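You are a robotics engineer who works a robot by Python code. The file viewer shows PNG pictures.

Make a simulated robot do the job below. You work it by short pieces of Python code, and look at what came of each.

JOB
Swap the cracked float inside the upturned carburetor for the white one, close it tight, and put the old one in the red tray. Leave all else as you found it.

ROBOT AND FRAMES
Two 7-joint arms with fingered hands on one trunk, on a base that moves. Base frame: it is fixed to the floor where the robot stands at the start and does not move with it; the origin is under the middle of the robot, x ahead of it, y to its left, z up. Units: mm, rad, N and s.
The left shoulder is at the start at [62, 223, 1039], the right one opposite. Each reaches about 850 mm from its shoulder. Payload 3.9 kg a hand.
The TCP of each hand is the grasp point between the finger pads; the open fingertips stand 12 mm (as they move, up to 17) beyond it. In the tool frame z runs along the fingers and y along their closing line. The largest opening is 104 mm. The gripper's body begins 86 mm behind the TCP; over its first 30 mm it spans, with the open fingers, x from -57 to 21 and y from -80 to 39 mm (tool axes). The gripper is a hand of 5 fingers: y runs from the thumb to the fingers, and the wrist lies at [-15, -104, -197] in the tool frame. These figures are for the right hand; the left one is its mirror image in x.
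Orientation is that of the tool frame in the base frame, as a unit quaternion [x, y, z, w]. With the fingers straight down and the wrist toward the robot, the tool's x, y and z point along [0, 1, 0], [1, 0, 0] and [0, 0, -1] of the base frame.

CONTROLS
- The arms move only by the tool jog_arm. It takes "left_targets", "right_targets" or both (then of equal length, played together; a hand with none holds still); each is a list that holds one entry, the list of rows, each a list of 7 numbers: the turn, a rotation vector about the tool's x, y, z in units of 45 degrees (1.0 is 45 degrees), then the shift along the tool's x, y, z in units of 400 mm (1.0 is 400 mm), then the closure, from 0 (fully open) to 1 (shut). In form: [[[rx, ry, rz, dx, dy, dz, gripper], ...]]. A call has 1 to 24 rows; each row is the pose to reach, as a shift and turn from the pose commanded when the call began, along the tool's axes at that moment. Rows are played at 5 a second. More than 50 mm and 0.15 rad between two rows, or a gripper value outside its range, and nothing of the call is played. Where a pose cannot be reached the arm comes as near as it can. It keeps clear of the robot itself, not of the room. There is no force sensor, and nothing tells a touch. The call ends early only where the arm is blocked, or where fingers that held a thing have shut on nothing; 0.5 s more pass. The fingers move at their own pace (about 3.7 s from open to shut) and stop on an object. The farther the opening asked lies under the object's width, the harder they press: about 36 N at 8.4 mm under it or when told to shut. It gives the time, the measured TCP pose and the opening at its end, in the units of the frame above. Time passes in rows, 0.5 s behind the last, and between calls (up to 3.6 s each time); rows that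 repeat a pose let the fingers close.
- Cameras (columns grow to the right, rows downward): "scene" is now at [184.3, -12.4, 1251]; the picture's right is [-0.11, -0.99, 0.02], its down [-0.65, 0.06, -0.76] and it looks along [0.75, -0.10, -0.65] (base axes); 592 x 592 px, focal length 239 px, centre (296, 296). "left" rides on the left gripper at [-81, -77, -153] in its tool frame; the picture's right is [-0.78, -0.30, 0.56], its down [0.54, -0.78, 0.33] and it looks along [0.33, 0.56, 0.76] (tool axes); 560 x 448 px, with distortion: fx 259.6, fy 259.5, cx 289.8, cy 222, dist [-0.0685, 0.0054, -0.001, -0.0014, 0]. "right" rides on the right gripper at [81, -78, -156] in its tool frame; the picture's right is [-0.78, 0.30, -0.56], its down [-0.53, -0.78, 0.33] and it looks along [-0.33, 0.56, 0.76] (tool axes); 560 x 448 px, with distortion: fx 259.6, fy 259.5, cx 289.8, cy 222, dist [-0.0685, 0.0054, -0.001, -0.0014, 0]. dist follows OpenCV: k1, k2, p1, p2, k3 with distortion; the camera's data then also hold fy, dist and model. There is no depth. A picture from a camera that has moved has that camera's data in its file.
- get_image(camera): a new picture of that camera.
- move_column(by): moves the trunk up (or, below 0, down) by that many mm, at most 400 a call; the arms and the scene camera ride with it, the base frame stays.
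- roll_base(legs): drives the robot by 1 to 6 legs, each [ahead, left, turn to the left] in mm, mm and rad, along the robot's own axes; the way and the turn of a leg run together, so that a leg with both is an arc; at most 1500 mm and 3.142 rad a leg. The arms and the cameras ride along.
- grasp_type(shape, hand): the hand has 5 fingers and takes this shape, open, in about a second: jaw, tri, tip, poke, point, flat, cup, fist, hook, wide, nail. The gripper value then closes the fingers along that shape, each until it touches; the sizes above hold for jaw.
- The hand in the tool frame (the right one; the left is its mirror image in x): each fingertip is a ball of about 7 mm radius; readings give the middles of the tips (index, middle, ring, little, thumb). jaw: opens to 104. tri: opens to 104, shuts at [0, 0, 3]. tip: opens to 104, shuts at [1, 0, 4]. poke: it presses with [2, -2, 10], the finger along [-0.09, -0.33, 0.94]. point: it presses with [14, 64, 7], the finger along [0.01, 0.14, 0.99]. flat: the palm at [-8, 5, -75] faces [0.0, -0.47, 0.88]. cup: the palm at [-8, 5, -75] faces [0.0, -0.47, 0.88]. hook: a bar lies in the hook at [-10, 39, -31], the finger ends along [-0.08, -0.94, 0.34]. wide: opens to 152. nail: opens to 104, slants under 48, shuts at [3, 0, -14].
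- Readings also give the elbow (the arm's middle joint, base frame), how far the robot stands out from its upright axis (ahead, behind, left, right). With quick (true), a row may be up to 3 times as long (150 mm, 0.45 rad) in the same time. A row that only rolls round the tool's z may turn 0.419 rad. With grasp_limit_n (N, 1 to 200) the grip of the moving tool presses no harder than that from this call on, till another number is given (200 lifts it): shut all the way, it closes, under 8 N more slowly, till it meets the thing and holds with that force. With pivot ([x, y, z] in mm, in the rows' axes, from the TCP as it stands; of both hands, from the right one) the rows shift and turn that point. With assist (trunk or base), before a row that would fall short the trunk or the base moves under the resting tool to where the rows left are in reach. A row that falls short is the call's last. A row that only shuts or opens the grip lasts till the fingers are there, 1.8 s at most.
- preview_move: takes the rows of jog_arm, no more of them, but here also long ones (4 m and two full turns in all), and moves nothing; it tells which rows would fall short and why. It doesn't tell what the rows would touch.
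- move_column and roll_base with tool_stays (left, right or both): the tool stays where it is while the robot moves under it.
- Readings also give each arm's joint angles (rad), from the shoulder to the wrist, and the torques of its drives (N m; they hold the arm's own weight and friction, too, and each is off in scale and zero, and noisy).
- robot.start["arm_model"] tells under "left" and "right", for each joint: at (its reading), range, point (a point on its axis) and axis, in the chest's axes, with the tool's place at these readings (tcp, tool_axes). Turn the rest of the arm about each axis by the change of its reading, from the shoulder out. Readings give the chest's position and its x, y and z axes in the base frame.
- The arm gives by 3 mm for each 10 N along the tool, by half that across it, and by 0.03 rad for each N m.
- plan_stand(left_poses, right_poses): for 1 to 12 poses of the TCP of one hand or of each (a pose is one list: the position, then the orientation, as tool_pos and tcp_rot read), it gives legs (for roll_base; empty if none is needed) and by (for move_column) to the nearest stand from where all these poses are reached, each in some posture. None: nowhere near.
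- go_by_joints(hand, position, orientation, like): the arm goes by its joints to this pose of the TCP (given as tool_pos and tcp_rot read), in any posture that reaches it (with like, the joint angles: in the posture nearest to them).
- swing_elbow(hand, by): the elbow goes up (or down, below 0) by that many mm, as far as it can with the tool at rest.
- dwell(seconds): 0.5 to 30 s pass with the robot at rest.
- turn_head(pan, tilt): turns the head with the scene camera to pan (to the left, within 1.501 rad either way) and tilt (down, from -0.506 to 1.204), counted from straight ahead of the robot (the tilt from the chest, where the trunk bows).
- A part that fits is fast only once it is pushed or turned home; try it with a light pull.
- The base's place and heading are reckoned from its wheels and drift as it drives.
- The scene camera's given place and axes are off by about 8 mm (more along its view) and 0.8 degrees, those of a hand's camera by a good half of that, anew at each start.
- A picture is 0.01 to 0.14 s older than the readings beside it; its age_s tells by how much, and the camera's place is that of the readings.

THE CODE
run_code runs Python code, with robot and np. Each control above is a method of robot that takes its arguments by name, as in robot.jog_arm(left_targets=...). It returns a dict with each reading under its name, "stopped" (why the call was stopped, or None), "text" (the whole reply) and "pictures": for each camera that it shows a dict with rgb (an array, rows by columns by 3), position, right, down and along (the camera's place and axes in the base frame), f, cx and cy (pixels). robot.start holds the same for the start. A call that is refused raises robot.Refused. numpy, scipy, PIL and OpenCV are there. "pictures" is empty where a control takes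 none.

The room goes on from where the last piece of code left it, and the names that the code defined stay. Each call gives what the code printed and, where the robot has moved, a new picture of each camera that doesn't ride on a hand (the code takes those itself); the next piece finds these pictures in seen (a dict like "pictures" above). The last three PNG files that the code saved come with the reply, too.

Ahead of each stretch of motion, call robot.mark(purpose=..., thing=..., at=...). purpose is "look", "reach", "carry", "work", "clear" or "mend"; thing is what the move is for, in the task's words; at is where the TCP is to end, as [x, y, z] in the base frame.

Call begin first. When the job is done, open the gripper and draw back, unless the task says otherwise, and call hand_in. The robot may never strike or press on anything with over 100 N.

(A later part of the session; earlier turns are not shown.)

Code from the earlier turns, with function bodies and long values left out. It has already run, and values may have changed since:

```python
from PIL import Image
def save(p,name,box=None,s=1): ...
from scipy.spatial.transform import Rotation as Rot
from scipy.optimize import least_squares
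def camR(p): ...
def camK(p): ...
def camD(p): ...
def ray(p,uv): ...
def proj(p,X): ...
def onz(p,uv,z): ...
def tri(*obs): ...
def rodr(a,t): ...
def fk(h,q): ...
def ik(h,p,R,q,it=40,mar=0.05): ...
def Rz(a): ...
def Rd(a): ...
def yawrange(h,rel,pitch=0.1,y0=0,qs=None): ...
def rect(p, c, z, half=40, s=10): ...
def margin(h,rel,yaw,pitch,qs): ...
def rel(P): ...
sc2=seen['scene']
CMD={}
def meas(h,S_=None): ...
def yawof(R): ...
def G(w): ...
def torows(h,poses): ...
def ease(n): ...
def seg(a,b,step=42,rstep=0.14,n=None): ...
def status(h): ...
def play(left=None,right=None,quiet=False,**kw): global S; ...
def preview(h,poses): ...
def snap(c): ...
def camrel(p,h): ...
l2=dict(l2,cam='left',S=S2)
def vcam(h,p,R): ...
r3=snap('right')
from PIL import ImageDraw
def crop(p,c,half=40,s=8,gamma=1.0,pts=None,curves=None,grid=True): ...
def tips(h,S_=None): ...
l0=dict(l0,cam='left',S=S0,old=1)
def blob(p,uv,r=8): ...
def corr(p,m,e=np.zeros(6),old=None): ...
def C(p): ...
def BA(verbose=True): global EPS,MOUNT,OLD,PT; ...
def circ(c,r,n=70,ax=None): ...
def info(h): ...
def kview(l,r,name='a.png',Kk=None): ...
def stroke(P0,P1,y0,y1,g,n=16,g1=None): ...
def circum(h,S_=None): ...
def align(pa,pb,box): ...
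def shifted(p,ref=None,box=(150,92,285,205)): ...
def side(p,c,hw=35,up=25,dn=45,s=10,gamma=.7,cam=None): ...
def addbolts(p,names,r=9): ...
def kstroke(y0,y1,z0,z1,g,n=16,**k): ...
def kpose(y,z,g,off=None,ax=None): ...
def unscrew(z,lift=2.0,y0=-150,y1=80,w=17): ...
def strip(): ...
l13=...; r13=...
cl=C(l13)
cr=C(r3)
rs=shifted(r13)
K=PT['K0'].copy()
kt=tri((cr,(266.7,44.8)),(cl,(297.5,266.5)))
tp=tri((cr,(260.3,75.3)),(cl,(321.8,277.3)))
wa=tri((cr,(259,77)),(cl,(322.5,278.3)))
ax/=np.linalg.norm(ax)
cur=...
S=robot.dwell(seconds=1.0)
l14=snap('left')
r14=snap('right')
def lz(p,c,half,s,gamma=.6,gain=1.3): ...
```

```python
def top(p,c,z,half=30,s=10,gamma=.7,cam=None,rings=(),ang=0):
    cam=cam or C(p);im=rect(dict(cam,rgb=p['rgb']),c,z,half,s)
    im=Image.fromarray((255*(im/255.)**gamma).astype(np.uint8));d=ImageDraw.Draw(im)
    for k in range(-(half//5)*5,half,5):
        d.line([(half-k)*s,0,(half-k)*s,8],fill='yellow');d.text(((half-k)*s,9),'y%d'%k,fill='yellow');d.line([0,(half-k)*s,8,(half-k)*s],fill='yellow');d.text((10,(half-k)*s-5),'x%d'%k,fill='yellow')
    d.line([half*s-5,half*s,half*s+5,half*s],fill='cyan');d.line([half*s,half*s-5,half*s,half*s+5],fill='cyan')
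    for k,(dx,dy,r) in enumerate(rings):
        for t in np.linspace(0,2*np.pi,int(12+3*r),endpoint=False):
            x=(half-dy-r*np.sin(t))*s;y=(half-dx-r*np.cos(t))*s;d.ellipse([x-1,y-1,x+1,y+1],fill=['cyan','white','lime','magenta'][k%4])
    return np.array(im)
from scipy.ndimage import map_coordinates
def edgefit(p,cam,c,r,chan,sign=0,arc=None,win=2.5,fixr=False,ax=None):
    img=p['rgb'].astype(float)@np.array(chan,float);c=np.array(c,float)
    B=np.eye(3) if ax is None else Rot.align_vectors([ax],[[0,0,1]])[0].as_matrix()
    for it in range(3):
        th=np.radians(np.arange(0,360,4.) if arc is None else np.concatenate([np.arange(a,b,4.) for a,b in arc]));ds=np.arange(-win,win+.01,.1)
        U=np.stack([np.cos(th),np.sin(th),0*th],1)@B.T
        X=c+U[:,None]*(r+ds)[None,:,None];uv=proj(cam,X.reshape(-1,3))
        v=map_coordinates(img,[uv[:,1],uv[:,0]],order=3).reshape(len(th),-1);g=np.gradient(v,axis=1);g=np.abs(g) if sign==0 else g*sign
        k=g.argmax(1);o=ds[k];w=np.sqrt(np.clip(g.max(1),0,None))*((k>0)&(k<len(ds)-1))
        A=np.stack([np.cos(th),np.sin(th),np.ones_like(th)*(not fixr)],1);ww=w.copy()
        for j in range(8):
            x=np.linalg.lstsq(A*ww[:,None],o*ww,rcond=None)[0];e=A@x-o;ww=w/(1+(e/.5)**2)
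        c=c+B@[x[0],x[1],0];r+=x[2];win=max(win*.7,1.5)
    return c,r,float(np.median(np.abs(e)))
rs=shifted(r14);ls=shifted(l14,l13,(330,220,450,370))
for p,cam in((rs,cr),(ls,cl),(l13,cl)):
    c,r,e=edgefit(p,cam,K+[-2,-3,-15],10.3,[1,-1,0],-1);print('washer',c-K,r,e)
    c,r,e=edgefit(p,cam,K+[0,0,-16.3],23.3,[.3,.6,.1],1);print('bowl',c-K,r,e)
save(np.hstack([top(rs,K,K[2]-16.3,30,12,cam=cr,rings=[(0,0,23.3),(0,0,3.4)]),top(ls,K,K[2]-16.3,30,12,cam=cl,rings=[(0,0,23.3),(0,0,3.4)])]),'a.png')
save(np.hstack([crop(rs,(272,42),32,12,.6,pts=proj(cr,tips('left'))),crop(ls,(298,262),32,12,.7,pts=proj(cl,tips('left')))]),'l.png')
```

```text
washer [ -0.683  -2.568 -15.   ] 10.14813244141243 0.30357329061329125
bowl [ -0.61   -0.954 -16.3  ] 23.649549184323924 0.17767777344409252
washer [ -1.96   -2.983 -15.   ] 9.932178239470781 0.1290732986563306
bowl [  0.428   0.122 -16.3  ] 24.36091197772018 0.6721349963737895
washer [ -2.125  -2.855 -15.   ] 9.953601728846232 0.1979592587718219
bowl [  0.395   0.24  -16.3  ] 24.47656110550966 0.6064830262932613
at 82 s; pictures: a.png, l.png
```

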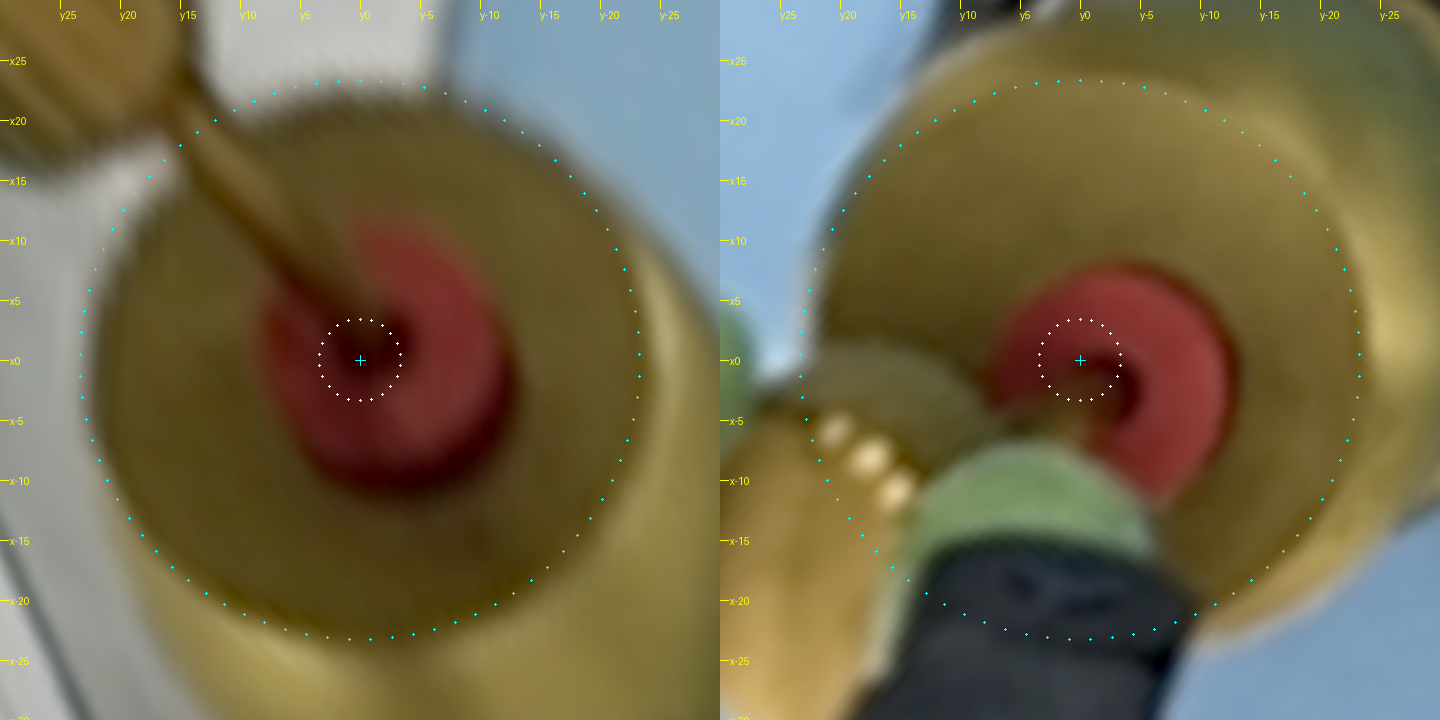

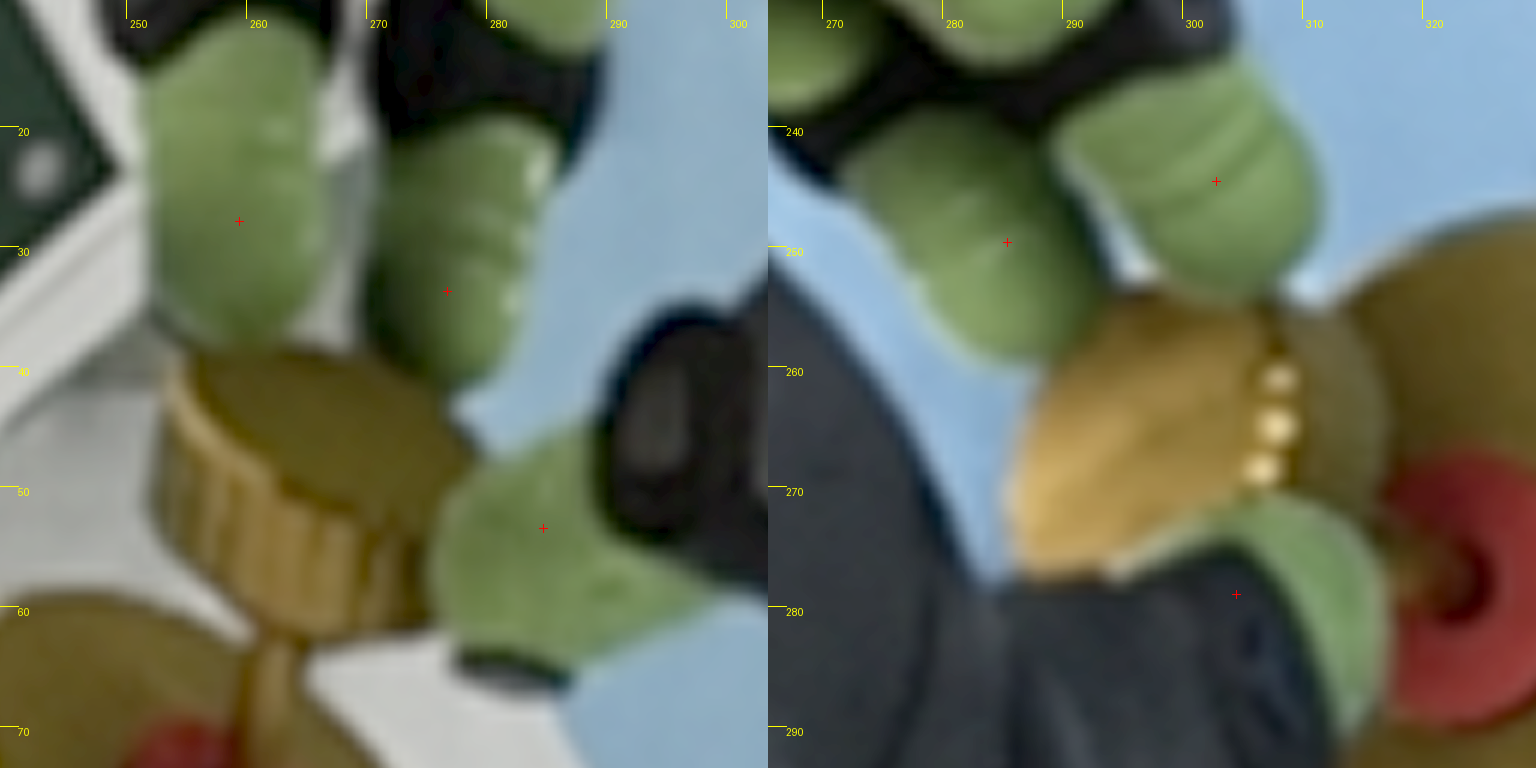

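```python
tipP=K+[-1.2,-2.7,-17];axs=(K+[-5.5,5.5,17])-tipP;axs/=np.linalg.norm(axs);print(axs,np.degrees(np.arccos(axs[2])))
nrm=np.cross(axs,[0,0,1]);nrm/=np.linalg.norm(nrm)
c0=list(CMD['left']);act=meas('left')[0];piv=c0[0]+(tipP-act)
def swing(a,pre,spin=0):
    Q=Rot.from_rotvec(nrm*np.radians(a)).as_matrix()@Rot.from_rotvec(axs*np.radians(spin)).as_matrix()
    return (piv+Q@(c0[0]-piv-axs*pre),Q@c0[1],c0[2])
for spin in(0,-0.5,-1,-1.5):
    print(spin);preview('left',[swing(a,1,spin*a) for a in np.arange(2,25,2.)])
Cc=np.array(S['chest axes']).T;cp=np.array(S['chest position']);q0=np.array(S['left_joint angles'])
for spin in(0,-0.5,-1,-1.5):
    q=q0.copy()
    for a in np.arange(2,21,2.):
        p,R,g=swing(a,1,spin*a);q,ok=ik('left',Cc.T@(p-cp),Cc.T@R,q,10,0.0)
    print(spin,ok,(q-q0).round(2))
```

```text
[-0.122  0.233  0.965] 15.233663066340531
0
left hand would fall short: row 6, 7, 8, 9, 10, 11, 12 (row 6: joint 2, 6 at its end (1 is at the shoulder); short by 4.0 mm and 0.052 rad; no clear posture reaches the last pose from here; it does with the base 71.0 mm ahead and -71.0 to the left; it does with the tool turned by [-0.436, -0.297, -0.035] rad about the base axes; with assist the robot looks for a place from which the rows are in reach)
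left fingertips at the last pose, as now bent (base frame): [[756.0, -136.0, 1014.0], [740.0, -129.0, 1018.0], [733.0, -172.0, 1079.0], [723.0, -174.0, 1087.0], [743.0, -161.0, 1009.0]]
-0.5
left hand would fall short: row 7, 8, 9, 10, 11, 12 (row 7: joint 2, 6 at its end (1 is at the shoulder); short by 5.0 mm and 0.07 rad; no clear posture reaches the last pose from here; it does with the base 0.0 mm ahead and -100.0 to the left; it does with the tool turned by [-0.209, -0.454, -0.157] rad about the base axes; with assist the robot looks for a place from which the rows are in reach)
left fingertips at the last pose, as now bent (base frame): [[757.0, -140.0, 1014.0], [743.0, -130.0, 1018.0], [729.0, -170.0, 1080.0], [719.0, -169.0, 1088.0], [739.0, -161.0, 1009.0]]
-1
left hand would fall short: row 8, 9, 10, 11, 12 (row 8: joint 2, 6 at its end (1 is at the shoulder); short by 5.0 mm and 0.087 rad; no clear posture reaches the last pose from here; it does with the base 0.0 mm ahead and -100.0 to the left; it does with the tool turned by [-0.157, -0.209, -0.07] rad about the base axes; with assist the robot looks for a place from which the rows are in reach)
left fingertips at the last pose, as now bent (base frame): [[757.0, -144.0, 1013.0], [746.0, -131.0, 1018.0], [726.0, -167.0, 1081.0], [716.0, -164.0, 1089.0], [735.0, -161.0, 1009.0]]
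-1.5
left hand would fall short: row 11, 12 (row 11: joint 2, 6 at its end (1 is at the shoulder); short by 3.0 mm and 0.07 rad; no clear posture reaches the last pose from here; it does with the base 0.0 mm ahead and -100.0 to the left; it does with the tool turned by [-0.175, 0.175, 0.087] rad about the base axes; with assist the robot looks for a place from which the rows are in reach)
left fingertips at the last pose, as now bent (base frame): [[756.0, -148.0, 1013.0], [748.0, -132.0, 1017.0], [723.0, -163.0, 1081.0], [714.0, -158.0, 1090.0], [731.0, -160.0, 1010.0]]
0 False [-0.79 -0.2  -0.71 -1.01 -0.19  0.   -1.43]
-0.5 False [-0.07 -0.2  -0.47 -0.61  0.1   0.   -0.63]
-1 False [-0.02 -0.2  -0.32 -0.39 -0.02  0.   -0.64]
-1.5 False [ 0.01 -0.2  -0.21 -0.19 -0.15  0.   -0.67]
at 82 s; pictures: scene
```

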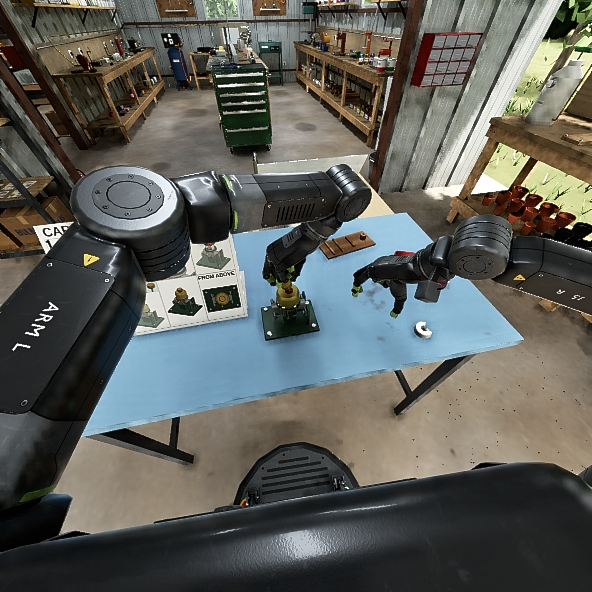

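```python
r=preview('left',[swing(a,1.2,-2.5*a) for a in np.arange(1,24,1.)])
if 'every row' in r['text']:
    robot.mark(purpose='mend',thing='thumb screw (stand it back in its hole)',at=[float(x) for x in swing(18,1.2,-45)[0].round()])
    rows=[swing(0.3,0.8,-0.3),swing(0.8,1.2,-1.5)]+[swing(a,1.2,-2.5*a) for a in np.linspace(1.5,9,10)]
    play(left=rows);info('left')
    l15=snap('left');r15=snap('right')
    save(np.hstack([side(shifted(r15),K,up=40,dn=30,cam=C(r3)),side(l15,K,up=40,dn=30)]),'a.png')
```

```text
every row is in reach
left fingertips at the last pose, as now bent (base frame): [[752.0, -153.0, 1013.0], [751.0, -136.0, 1017.0], [719.0, -153.0, 1083.0], [714.0, -145.0, 1092.0], [724.0, -155.0, 1011.0]]
left t 84.6 pos [ 738.6 -142.2 1017.2] err [0.1 0.9 0.9] yaw 57.4 rerr [ 0.01 -0.23 -0.12] w 18.6 stopped None
[[-9.5, 15.2, 2.2], [7.9, 16.5, 4.7]] [0.7, -16.4, 2.9] [1.822, -0.284, -1.929, 1.084, 1.552, -2.005, 2.468] [15.76, 1.56, 4.47, -3.56, -0.64, -0.94, -0.08]
at 85 s; pictures: scene, a.png
```

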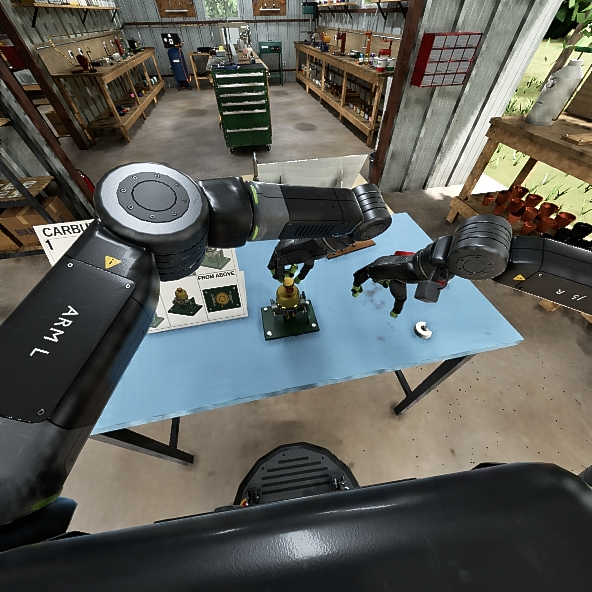

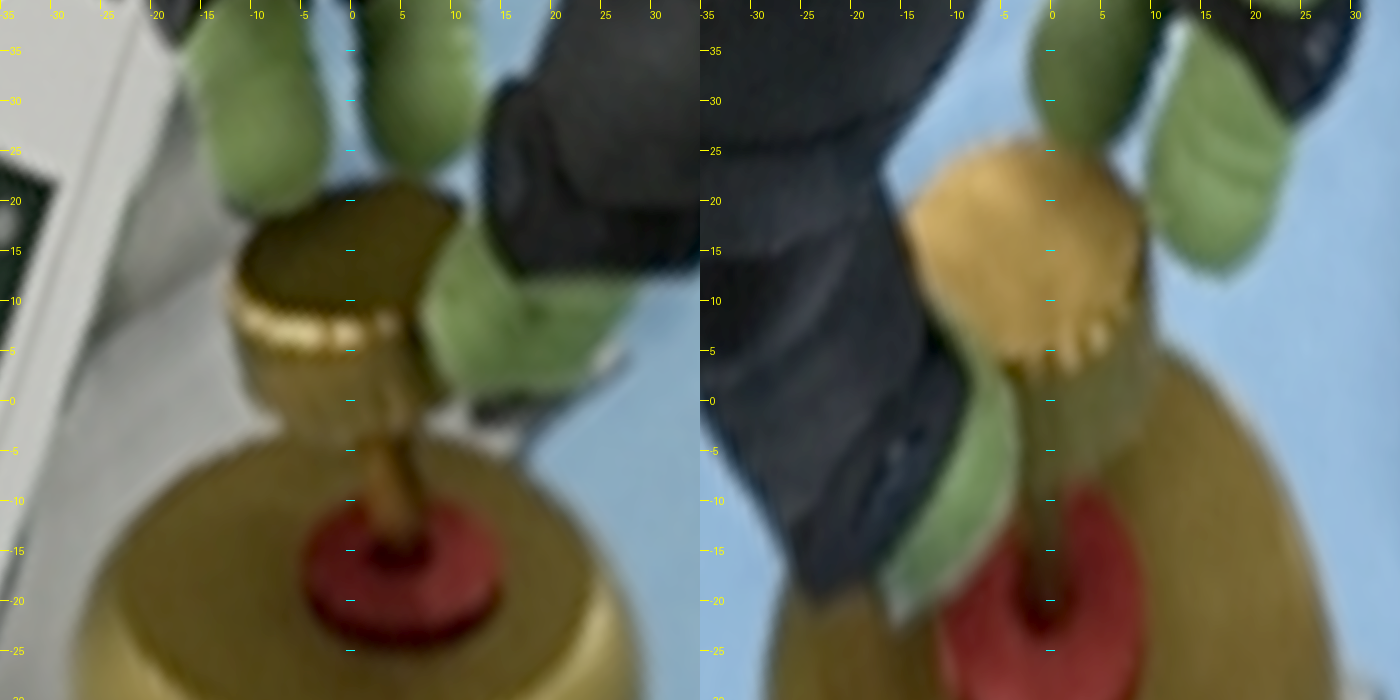

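```python
def sidepix(cam,c,x,z):
    d=np.array(c)-cam['position'];e=np.cross(d,[0,0,1]);e/=np.linalg.norm(e)
    return proj(cam,np.array(c)+e*x+[0,0,z])[0]
def lock(p,names=('FL','FR','BL','BR'),extra=()):
    cam=C(p);ob=list(extra)
    for n in names:
        uv=proj(cam,PT[n])[0];b=blob(p,uv,9)
        if b is not None and np.linalg.norm(b-uv)<3.2:ob.append((PT[n],b))
    def f(e):
        c=corr(cam,e);return np.concatenate([(proj(c,X)[0]-b)/.4 for X,b in ob]+[e/([.5]*3+[.002]*3)])
    s=least_squares(f,np.zeros(6),x_scale=[1,1,1,.003,.003,.003]);print('lock',len(ob),s.fun[:-6].round(1));return corr(cam,s.x)
cl=lock(l15,('BL','BR','FR'))
def tri2(a,b):
    X,e=tri((cr,sidepix(cr,K,*a)),(cl,sidepix(C(cl_raw),K,*b)));return (X-K).round(1),e
cl_raw=l15
print('knob',tri2((0.2,14.2),(-2.5,16)));print('washer',tri2((5.2,-15.5),(-0.6,-19)));print('tip',tri2((4.8,-14.5),(-0.3,-19.5)))
print(tips('left')-K)
save(np.hstack([top(shifted(r15),K,K[2]-17,30,12,cam=cr,rings=[(0,0,23.3),(0,0,3.4)]),top(l15,K,K[2]-17,30,12,cam=cl,rings=[(0,0,23.3),(0,0,3.4)])]),'a.png')
save(np.hstack([crop(l14,(305,262),32,12,.7),crop(l15,(305,262),32,12,.7)]),'l.png')
```

```text
lock 3 [-0.9  0.3  0.7  0.3  0.2 -0.4]
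knob (array([-2.4, -1.3, 16.1]), [0.4, 0.4])
washer (array([ -0. ,  -5.5, -13.2]), [0.5, 0.5])
tip (array([  0.4,  -5.3, -13. ]), [0.1, 0.1])
[[ 17.888  -0.553  25.378]
 [  3.927  10.147  24.238]
 [-24.509 -10.519  82.678]
 [-35.166  -6.61   89.109]
 [ -7.528 -21.337  20.36 ]]
at 85 s; pictures: a.png, l.png
```

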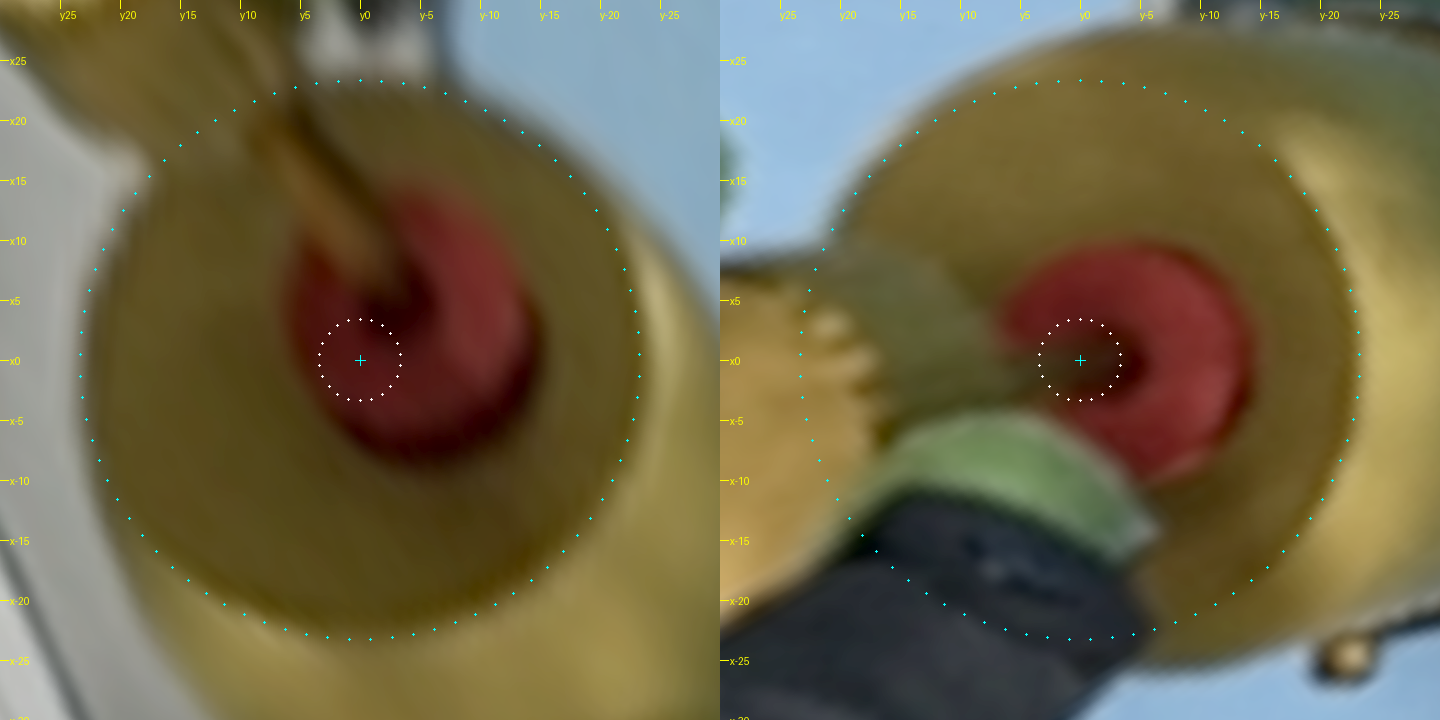

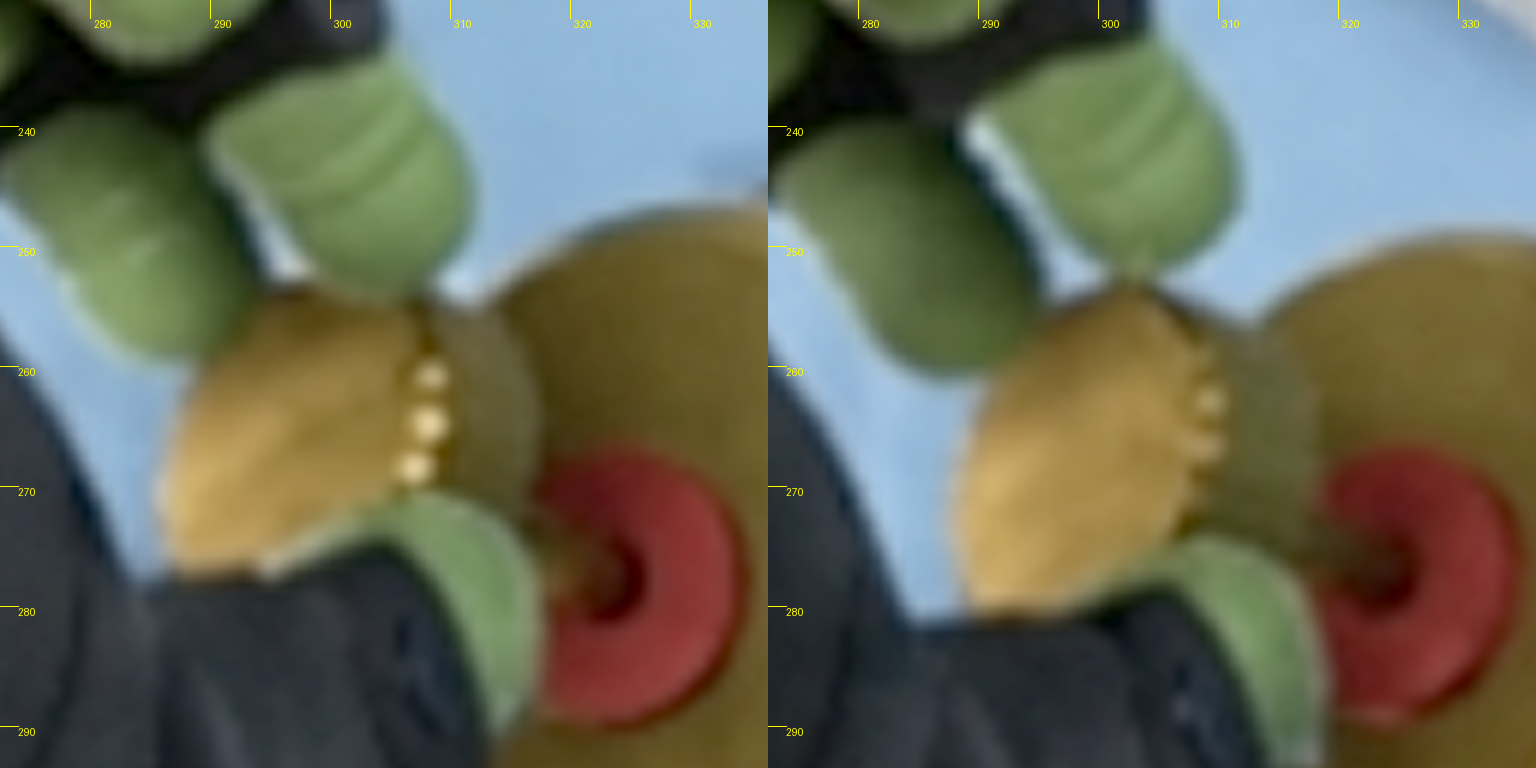

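```python
robot.mark(purpose='mend',thing='thumb screw (grip it anew)',at=[735,-136,1005])
c=CMD['left']
play(left=[(c[0]+[0,0,0.5],c[1],G(24)),(c[0]+[0,0,1],c[1],G(31)),(c[0]+[0,0.5,1.3],c[1],G(38)),(c[0]+[-.5,1.5,1.5],c[1],G(42))]);info('left')
l16=snap('left');r16=snap('right')
save(np.hstack([side(shifted(r16),K,up=40,dn=30,cam=C(r3)),side(l16,K,up=40,dn=30)]),'a.png')
```

```text
left t 86.4 pos [ 738.3 -140.1 1018.1] err [0.3 1.5 0.3] yaw 57.5 rerr [ 0.01 -0.24 -0.01] w 42.4 stopped None
[[-8.9, 28.5, 3.1], [8.8, 28.2, 2.5]] [0.1, -28.5, 2.7] [1.826, -0.279, -1.927, 1.091, 1.553, -2.007, 2.47] [15.24, 1.67, 4.5, -3.7, -0.61, -0.86, -0.18]
at 87 s; pictures: scene, a.png
```

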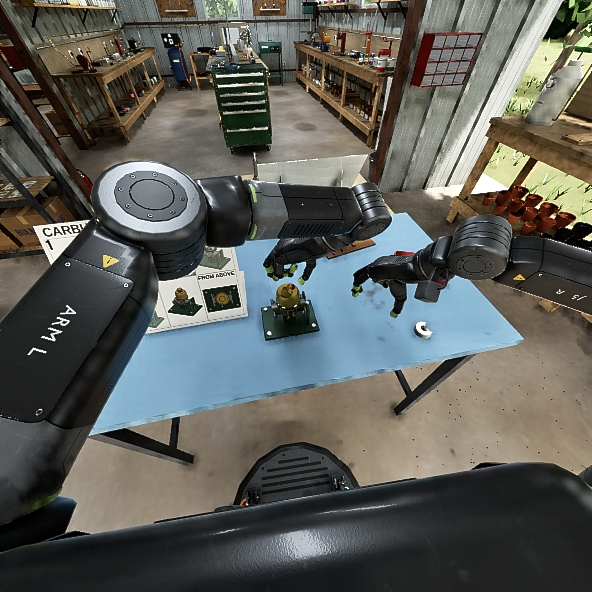

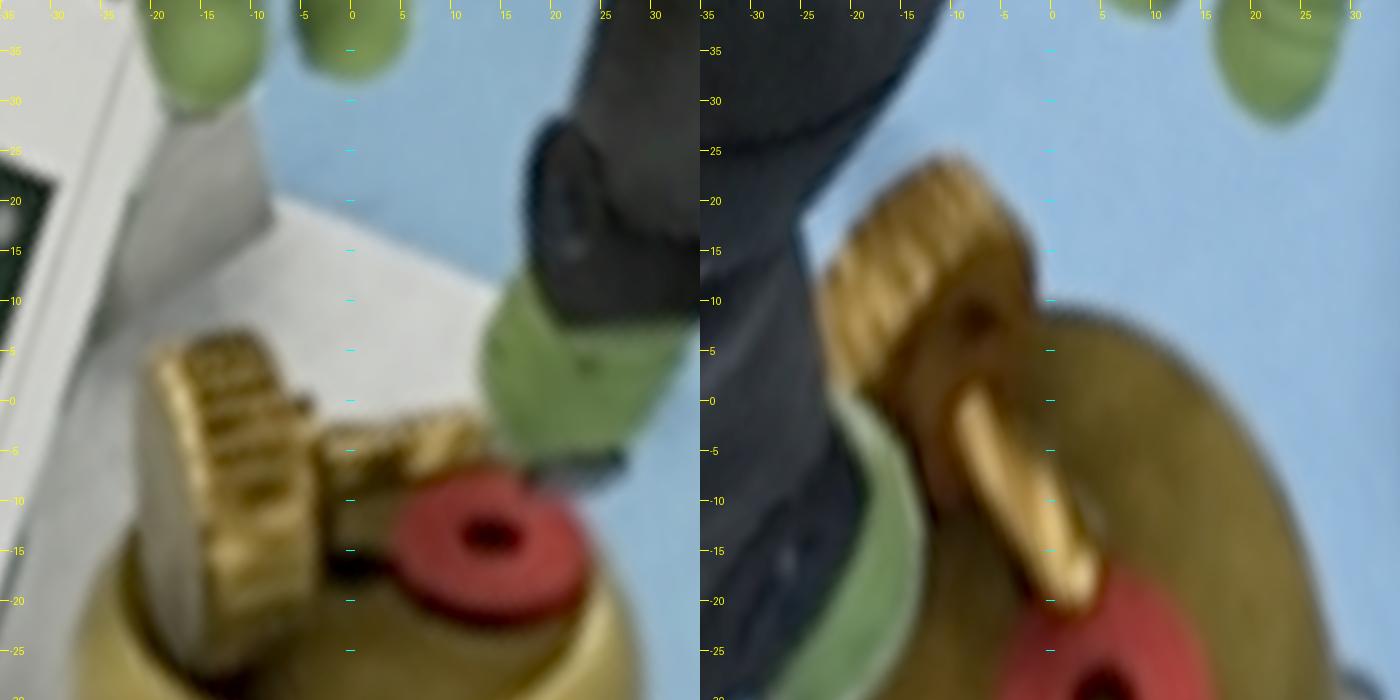

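```python
l17=snap('left');r17=snap('right')
cl=lock(l17,('BL','BR','FR'));cl_raw=l17;rs=shifted(r17)
save(np.hstack([side(rs,K,up=40,dn=30,cam=cr),side(l17,K,up=35,dn=35)]),'a.png')
save(np.hstack([crop(rs,(260,68),32,12,.6),crop(l17,(320,272),32,12,.7)]),'l.png')
```

```text
lock 3 [-1.   0.1  1.   0.5 -0.  -0.7]
at 87 s; pictures: a.png, l.png
```

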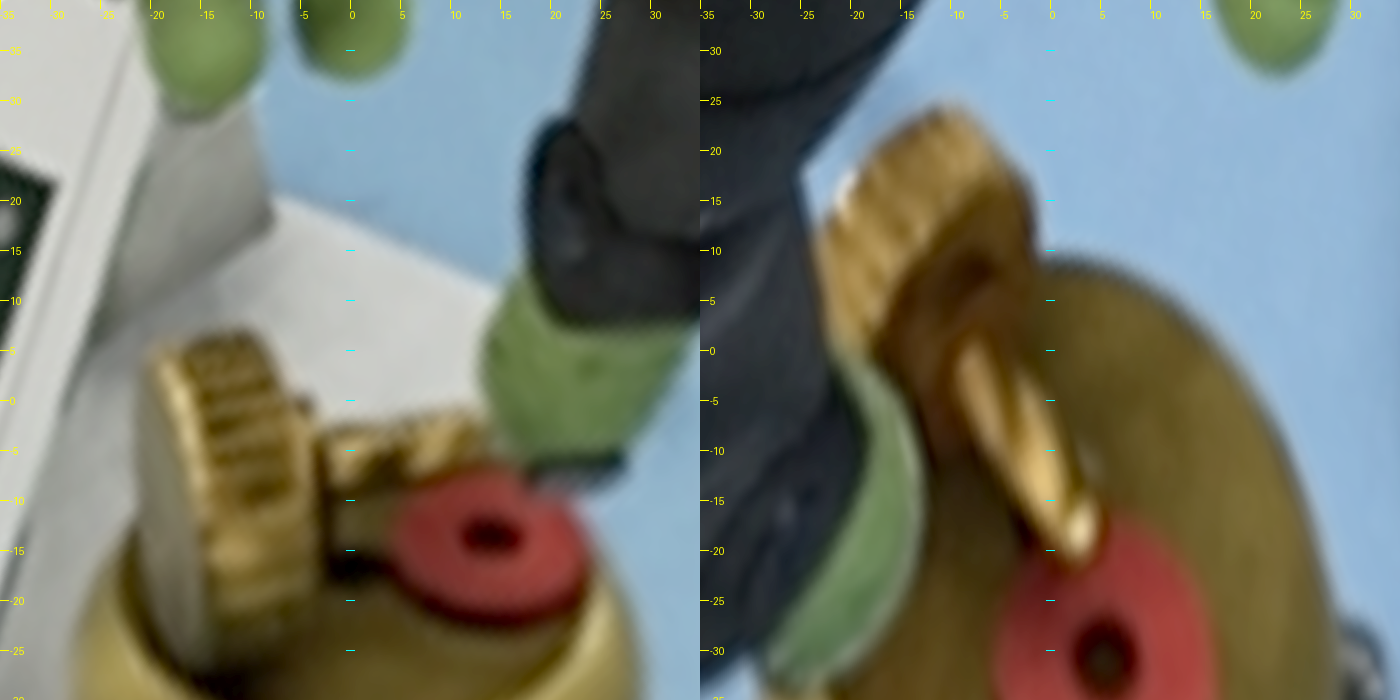

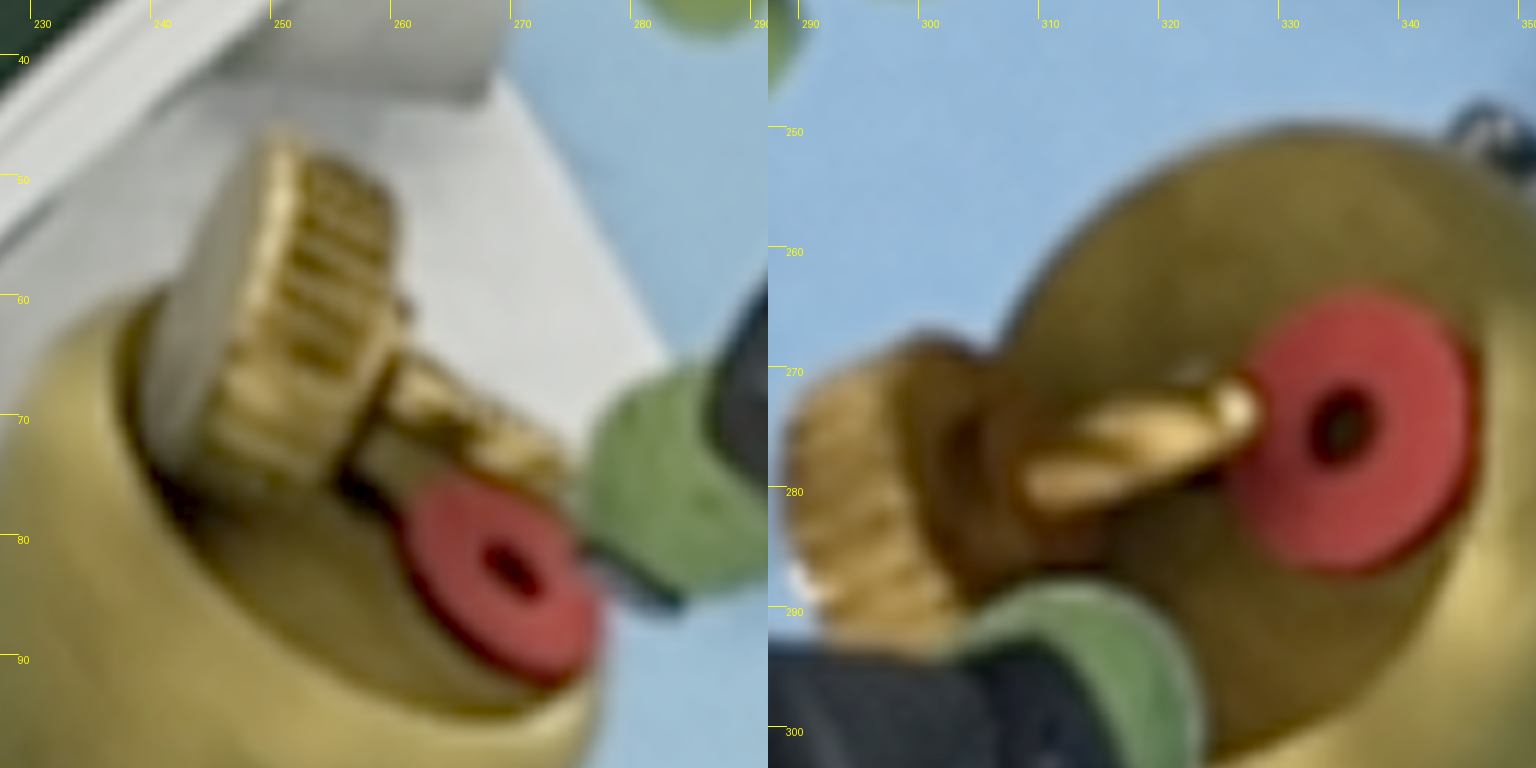

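```python
tp=tri((cr,(277,77.5)),(cl,(326.6,273.6)));rt=tri((cr,(258.3,66.8)),(cl,(309.5,280)));kc=tri((cr,(251,62)),(cl,(303.5,281.3)))
print(tp[0]-K,tp[1],rt[0]-K,rt[1],kc[0]-K,kc[1])
def screwcurves(top_,ax,L=36):
    return [circ(top_,12.5,50,ax),circ(top_-11.5*ax,12.5,50,ax),np.vstack([circ(top_-s*ax,2.8,14,ax) for s in(11.5,L-3)]),[top_-L*ax]]
def azv(a):return np.array([np.cos(np.radians(a)),np.sin(np.radians(a)),0])
kc=K+[-9.3,8.2,-5.3];dv=azv(-46)
cur=screwcurves(kc-5.75*dv,-dv)+[circ(K-[0,0,17],23.3,60)]
save(np.hstack([crop(rs,(260,68),32,12,.6,curves=[proj(cr,c) for c in cur]),crop(l17,(316,276),32,12,.7,curves=[proj(cl,c) for c in cur])]),'l.png')
save(np.hstack([crop(rs,(285,45),40,9,.6,pts=proj(cr,tips('left'))),crop(l17,(295,255),40,9,.7,pts=proj(cl,tips('left')))]),'a.png')
```

```text
[  4.699 -14.947  -0.341] [1.4, 1.4] [-8.301  0.253 -2.641] [0.2, 0.2] [-12.601   6.553  -3.441] [0.3, 0.3]
at 87 s; pictures: l.png, a.png
```

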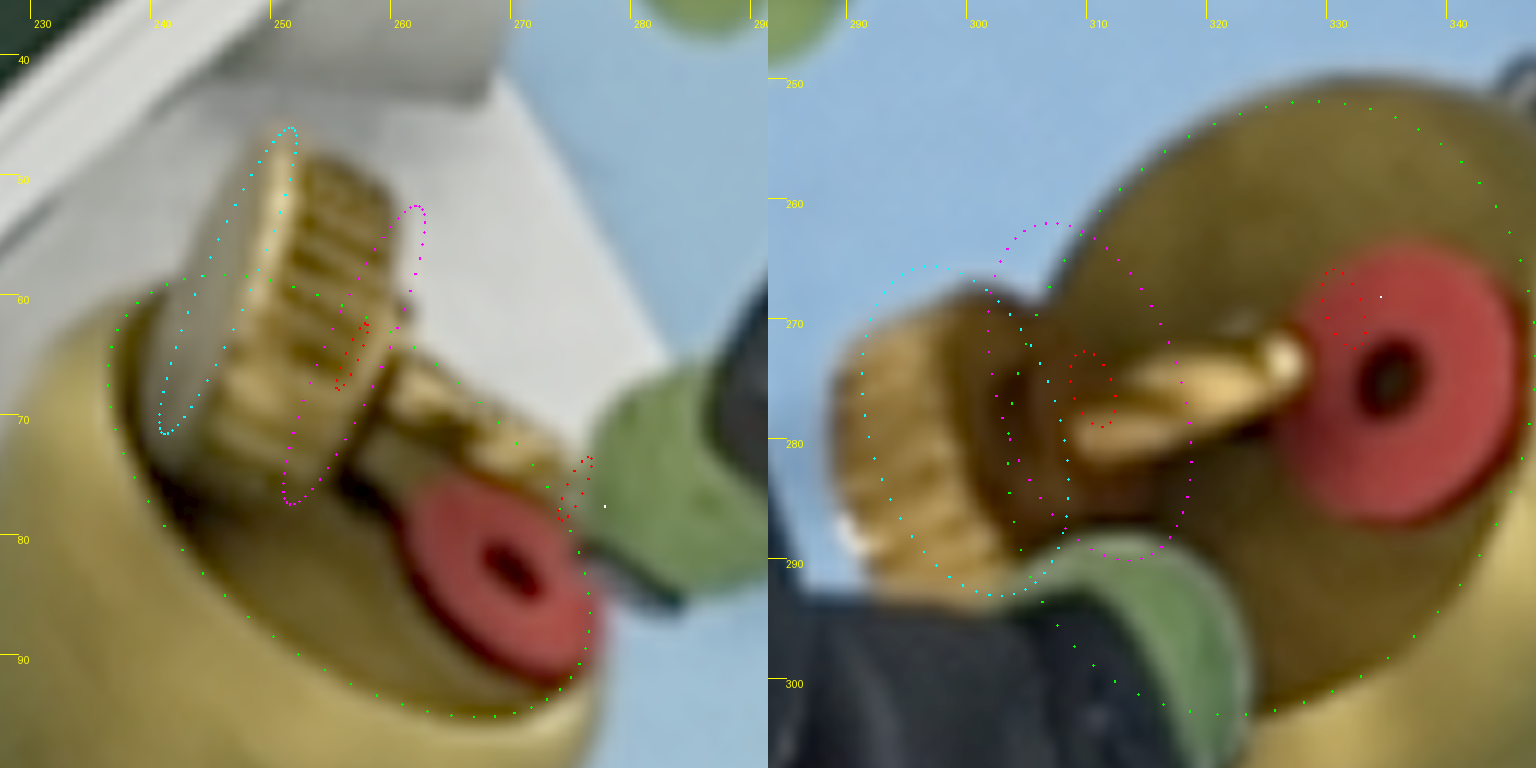

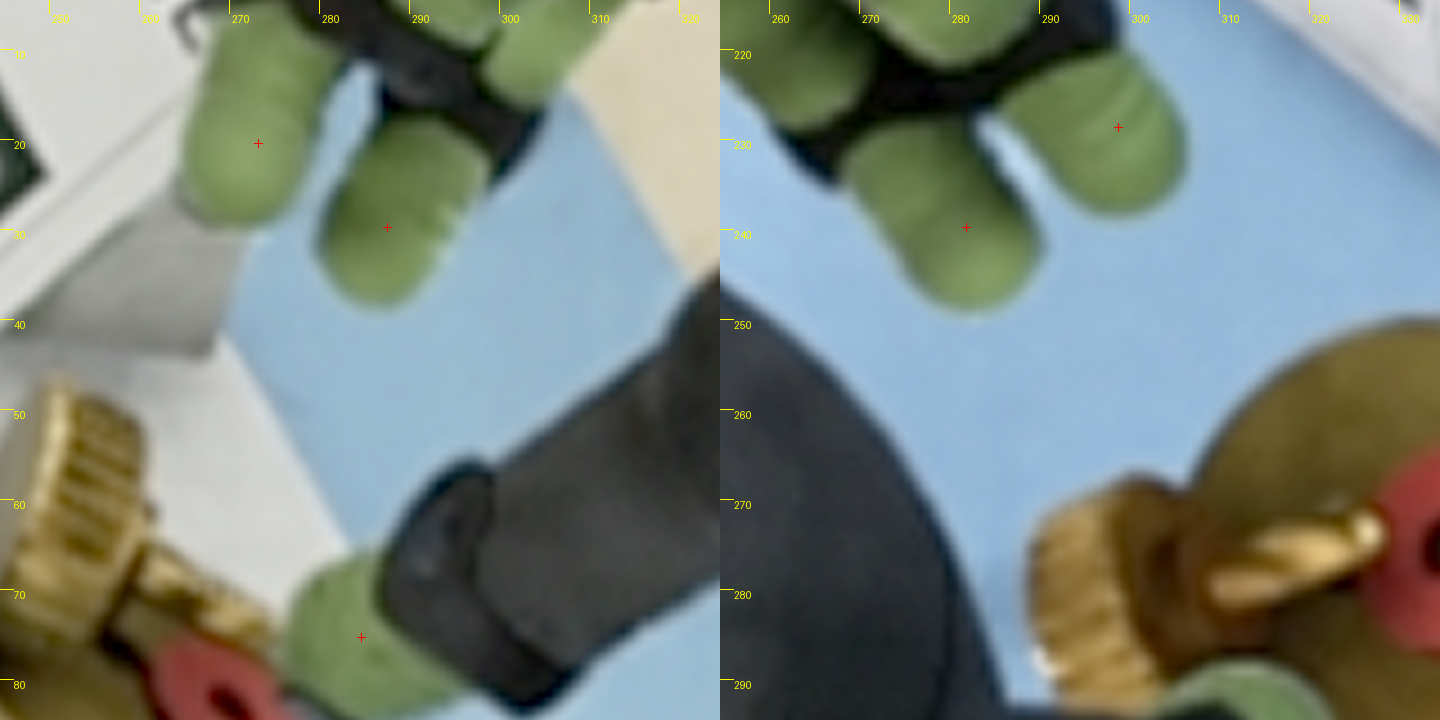

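```python
kc=K+[-12.5,6.5,-4.3];dv=azv(-51)
cur=screwcurves(kc-5.75*dv,-dv,34)+[circ(K-[0,0,17],23.3,60)]
save(np.hstack([crop(rs,(260,68),32,12,.6,curves=[proj(cr,c) for c in cur]),crop(l17,(316,276),32,12,.7,curves=[proj(cl,c) for c in cur])]),'l.png')
def Rside(az,roll):
    z=azv(az);y=np.cos(np.radians(roll))*azv(az+90)+[0,0,np.sin(np.radians(roll))];return np.stack([np.cross(y,z),y,z],1)
from scipy.special import comb
def bez(P,s):
    n=len(P)-1;return sum(comb(n,i)*s**i*(1-s)**(n-i)*np.array(P[i],float) for i in range(n+1))
def curve(a,mids,b,n,rs=(0,1),gs=(0,1)):
    rv=Rot.from_matrix(a[1].T@b[1]).as_rotvec();P=[a[0]]+list(mids)+[b[0]]
    ss=np.linspace(0,1,200);pts=np.array([bez(P,s) for s in ss]);L=np.r_[0,np.cumsum(np.linalg.norm(np.diff(pts,axis=0),axis=1))]
    f=lambda s,r:np.clip((s-r[0])/(r[1]-r[0]),0,1)
    return [(bez(P,np.interp(s*L[-1],L,ss)),a[1]@Rot.from_rotvec(rv*f(s,rs)).as_matrix(),a[2]+(b[2]-a[2])*f(s,gs)) for s in ease(n)]
RS_=Rside(-51,13);c=CMD['left'];pre=kc-30*dv+[0,0,3]
rows=curve(c,[c[0]+[0,5,25],pre-15*dv+[0,0,50]],(pre,RS_,G(42)),16)
for p,R,g in rows:
    T=p+np.array([[-8.5,28,4],[8.5,28,4],[0,-29,3],[0,-42,-12]])@R.T
    print(np.linalg.norm(T-kc,axis=1).round(0),(T[:,2]-K[2]).round(0),np.linalg.norm((T-K)[:,:2],axis=1).round(0))
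_=preview('left',rows+[(kc-3*dv,RS_,G(42))])
```

```text
[50. 43. 46. 64.] [29. 30. 22. 35.] [26. 23. 34. 49.]
[53. 47. 47. 66.] [35. 34. 27. 40.] [26. 25. 32. 47.]
[56. 49. 48. 66.] [40. 36. 32. 44.] [26. 28. 31. 46.]
[57. 51. 48. 66.] [43. 38. 34. 47.] [27. 31. 30. 46.]
[58. 53. 48. 66.] [45. 38. 36. 48.] [28. 35. 31. 47.]
[59. 54. 47. 66.] [46. 37. 36. 47.] [30. 38. 33. 50.]
[59. 54. 47. 66.] [46. 36. 35. 45.] [33. 42. 37. 53.]
[59. 54. 47. 66.] [45. 33. 33. 42.] [36. 45. 40. 58.]
[58. 54. 46. 65.] [43. 30. 29. 37.] [39. 48. 44. 62.]
[56. 52. 46. 65.] [39. 25. 25. 32.] [42. 51. 48. 66.]
[54. 51. 44. 64.] [35. 20. 20. 25.] [44. 52. 51. 70.]
[52. 48. 43. 62.] [31. 15. 14. 17.] [45. 52. 52. 72.]
[48. 46. 42. 61.] [26.  9.  8.  9.] [45. 51. 53. 73.]
[45. 43. 40. 60.] [21.  4.  1.  1.] [45. 49. 53. 73.]
[42. 40. 40. 59.] [16. -1. -5. -7.] [44. 47. 53. 73.]
[40. 39. 39. 59.] [ 13.  -3.  -8. -11.] [44. 45. 52. 72.]
left hand would fall short: row 7, 8, 9, 10, 11, 12, 13, 14, 15, 16, 17 (row 7: joint 6, 7 at its end (1 is at the shoulder); short by 6.0 mm and 0.105 rad; another posture of the arm reaches the last pose; with assist the robot looks for a place from which the rows are in reach)
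left fingertips at the last pose, as now bent (base frame): [[744.0, -109.0, 1003.0], [748.0, -108.0, 986.0], [686.0, -80.0, 962.0], [684.0, -74.0, 950.0], [702.0, -143.0, 982.0]]
at 87 s; pictures: scene, l.png
```

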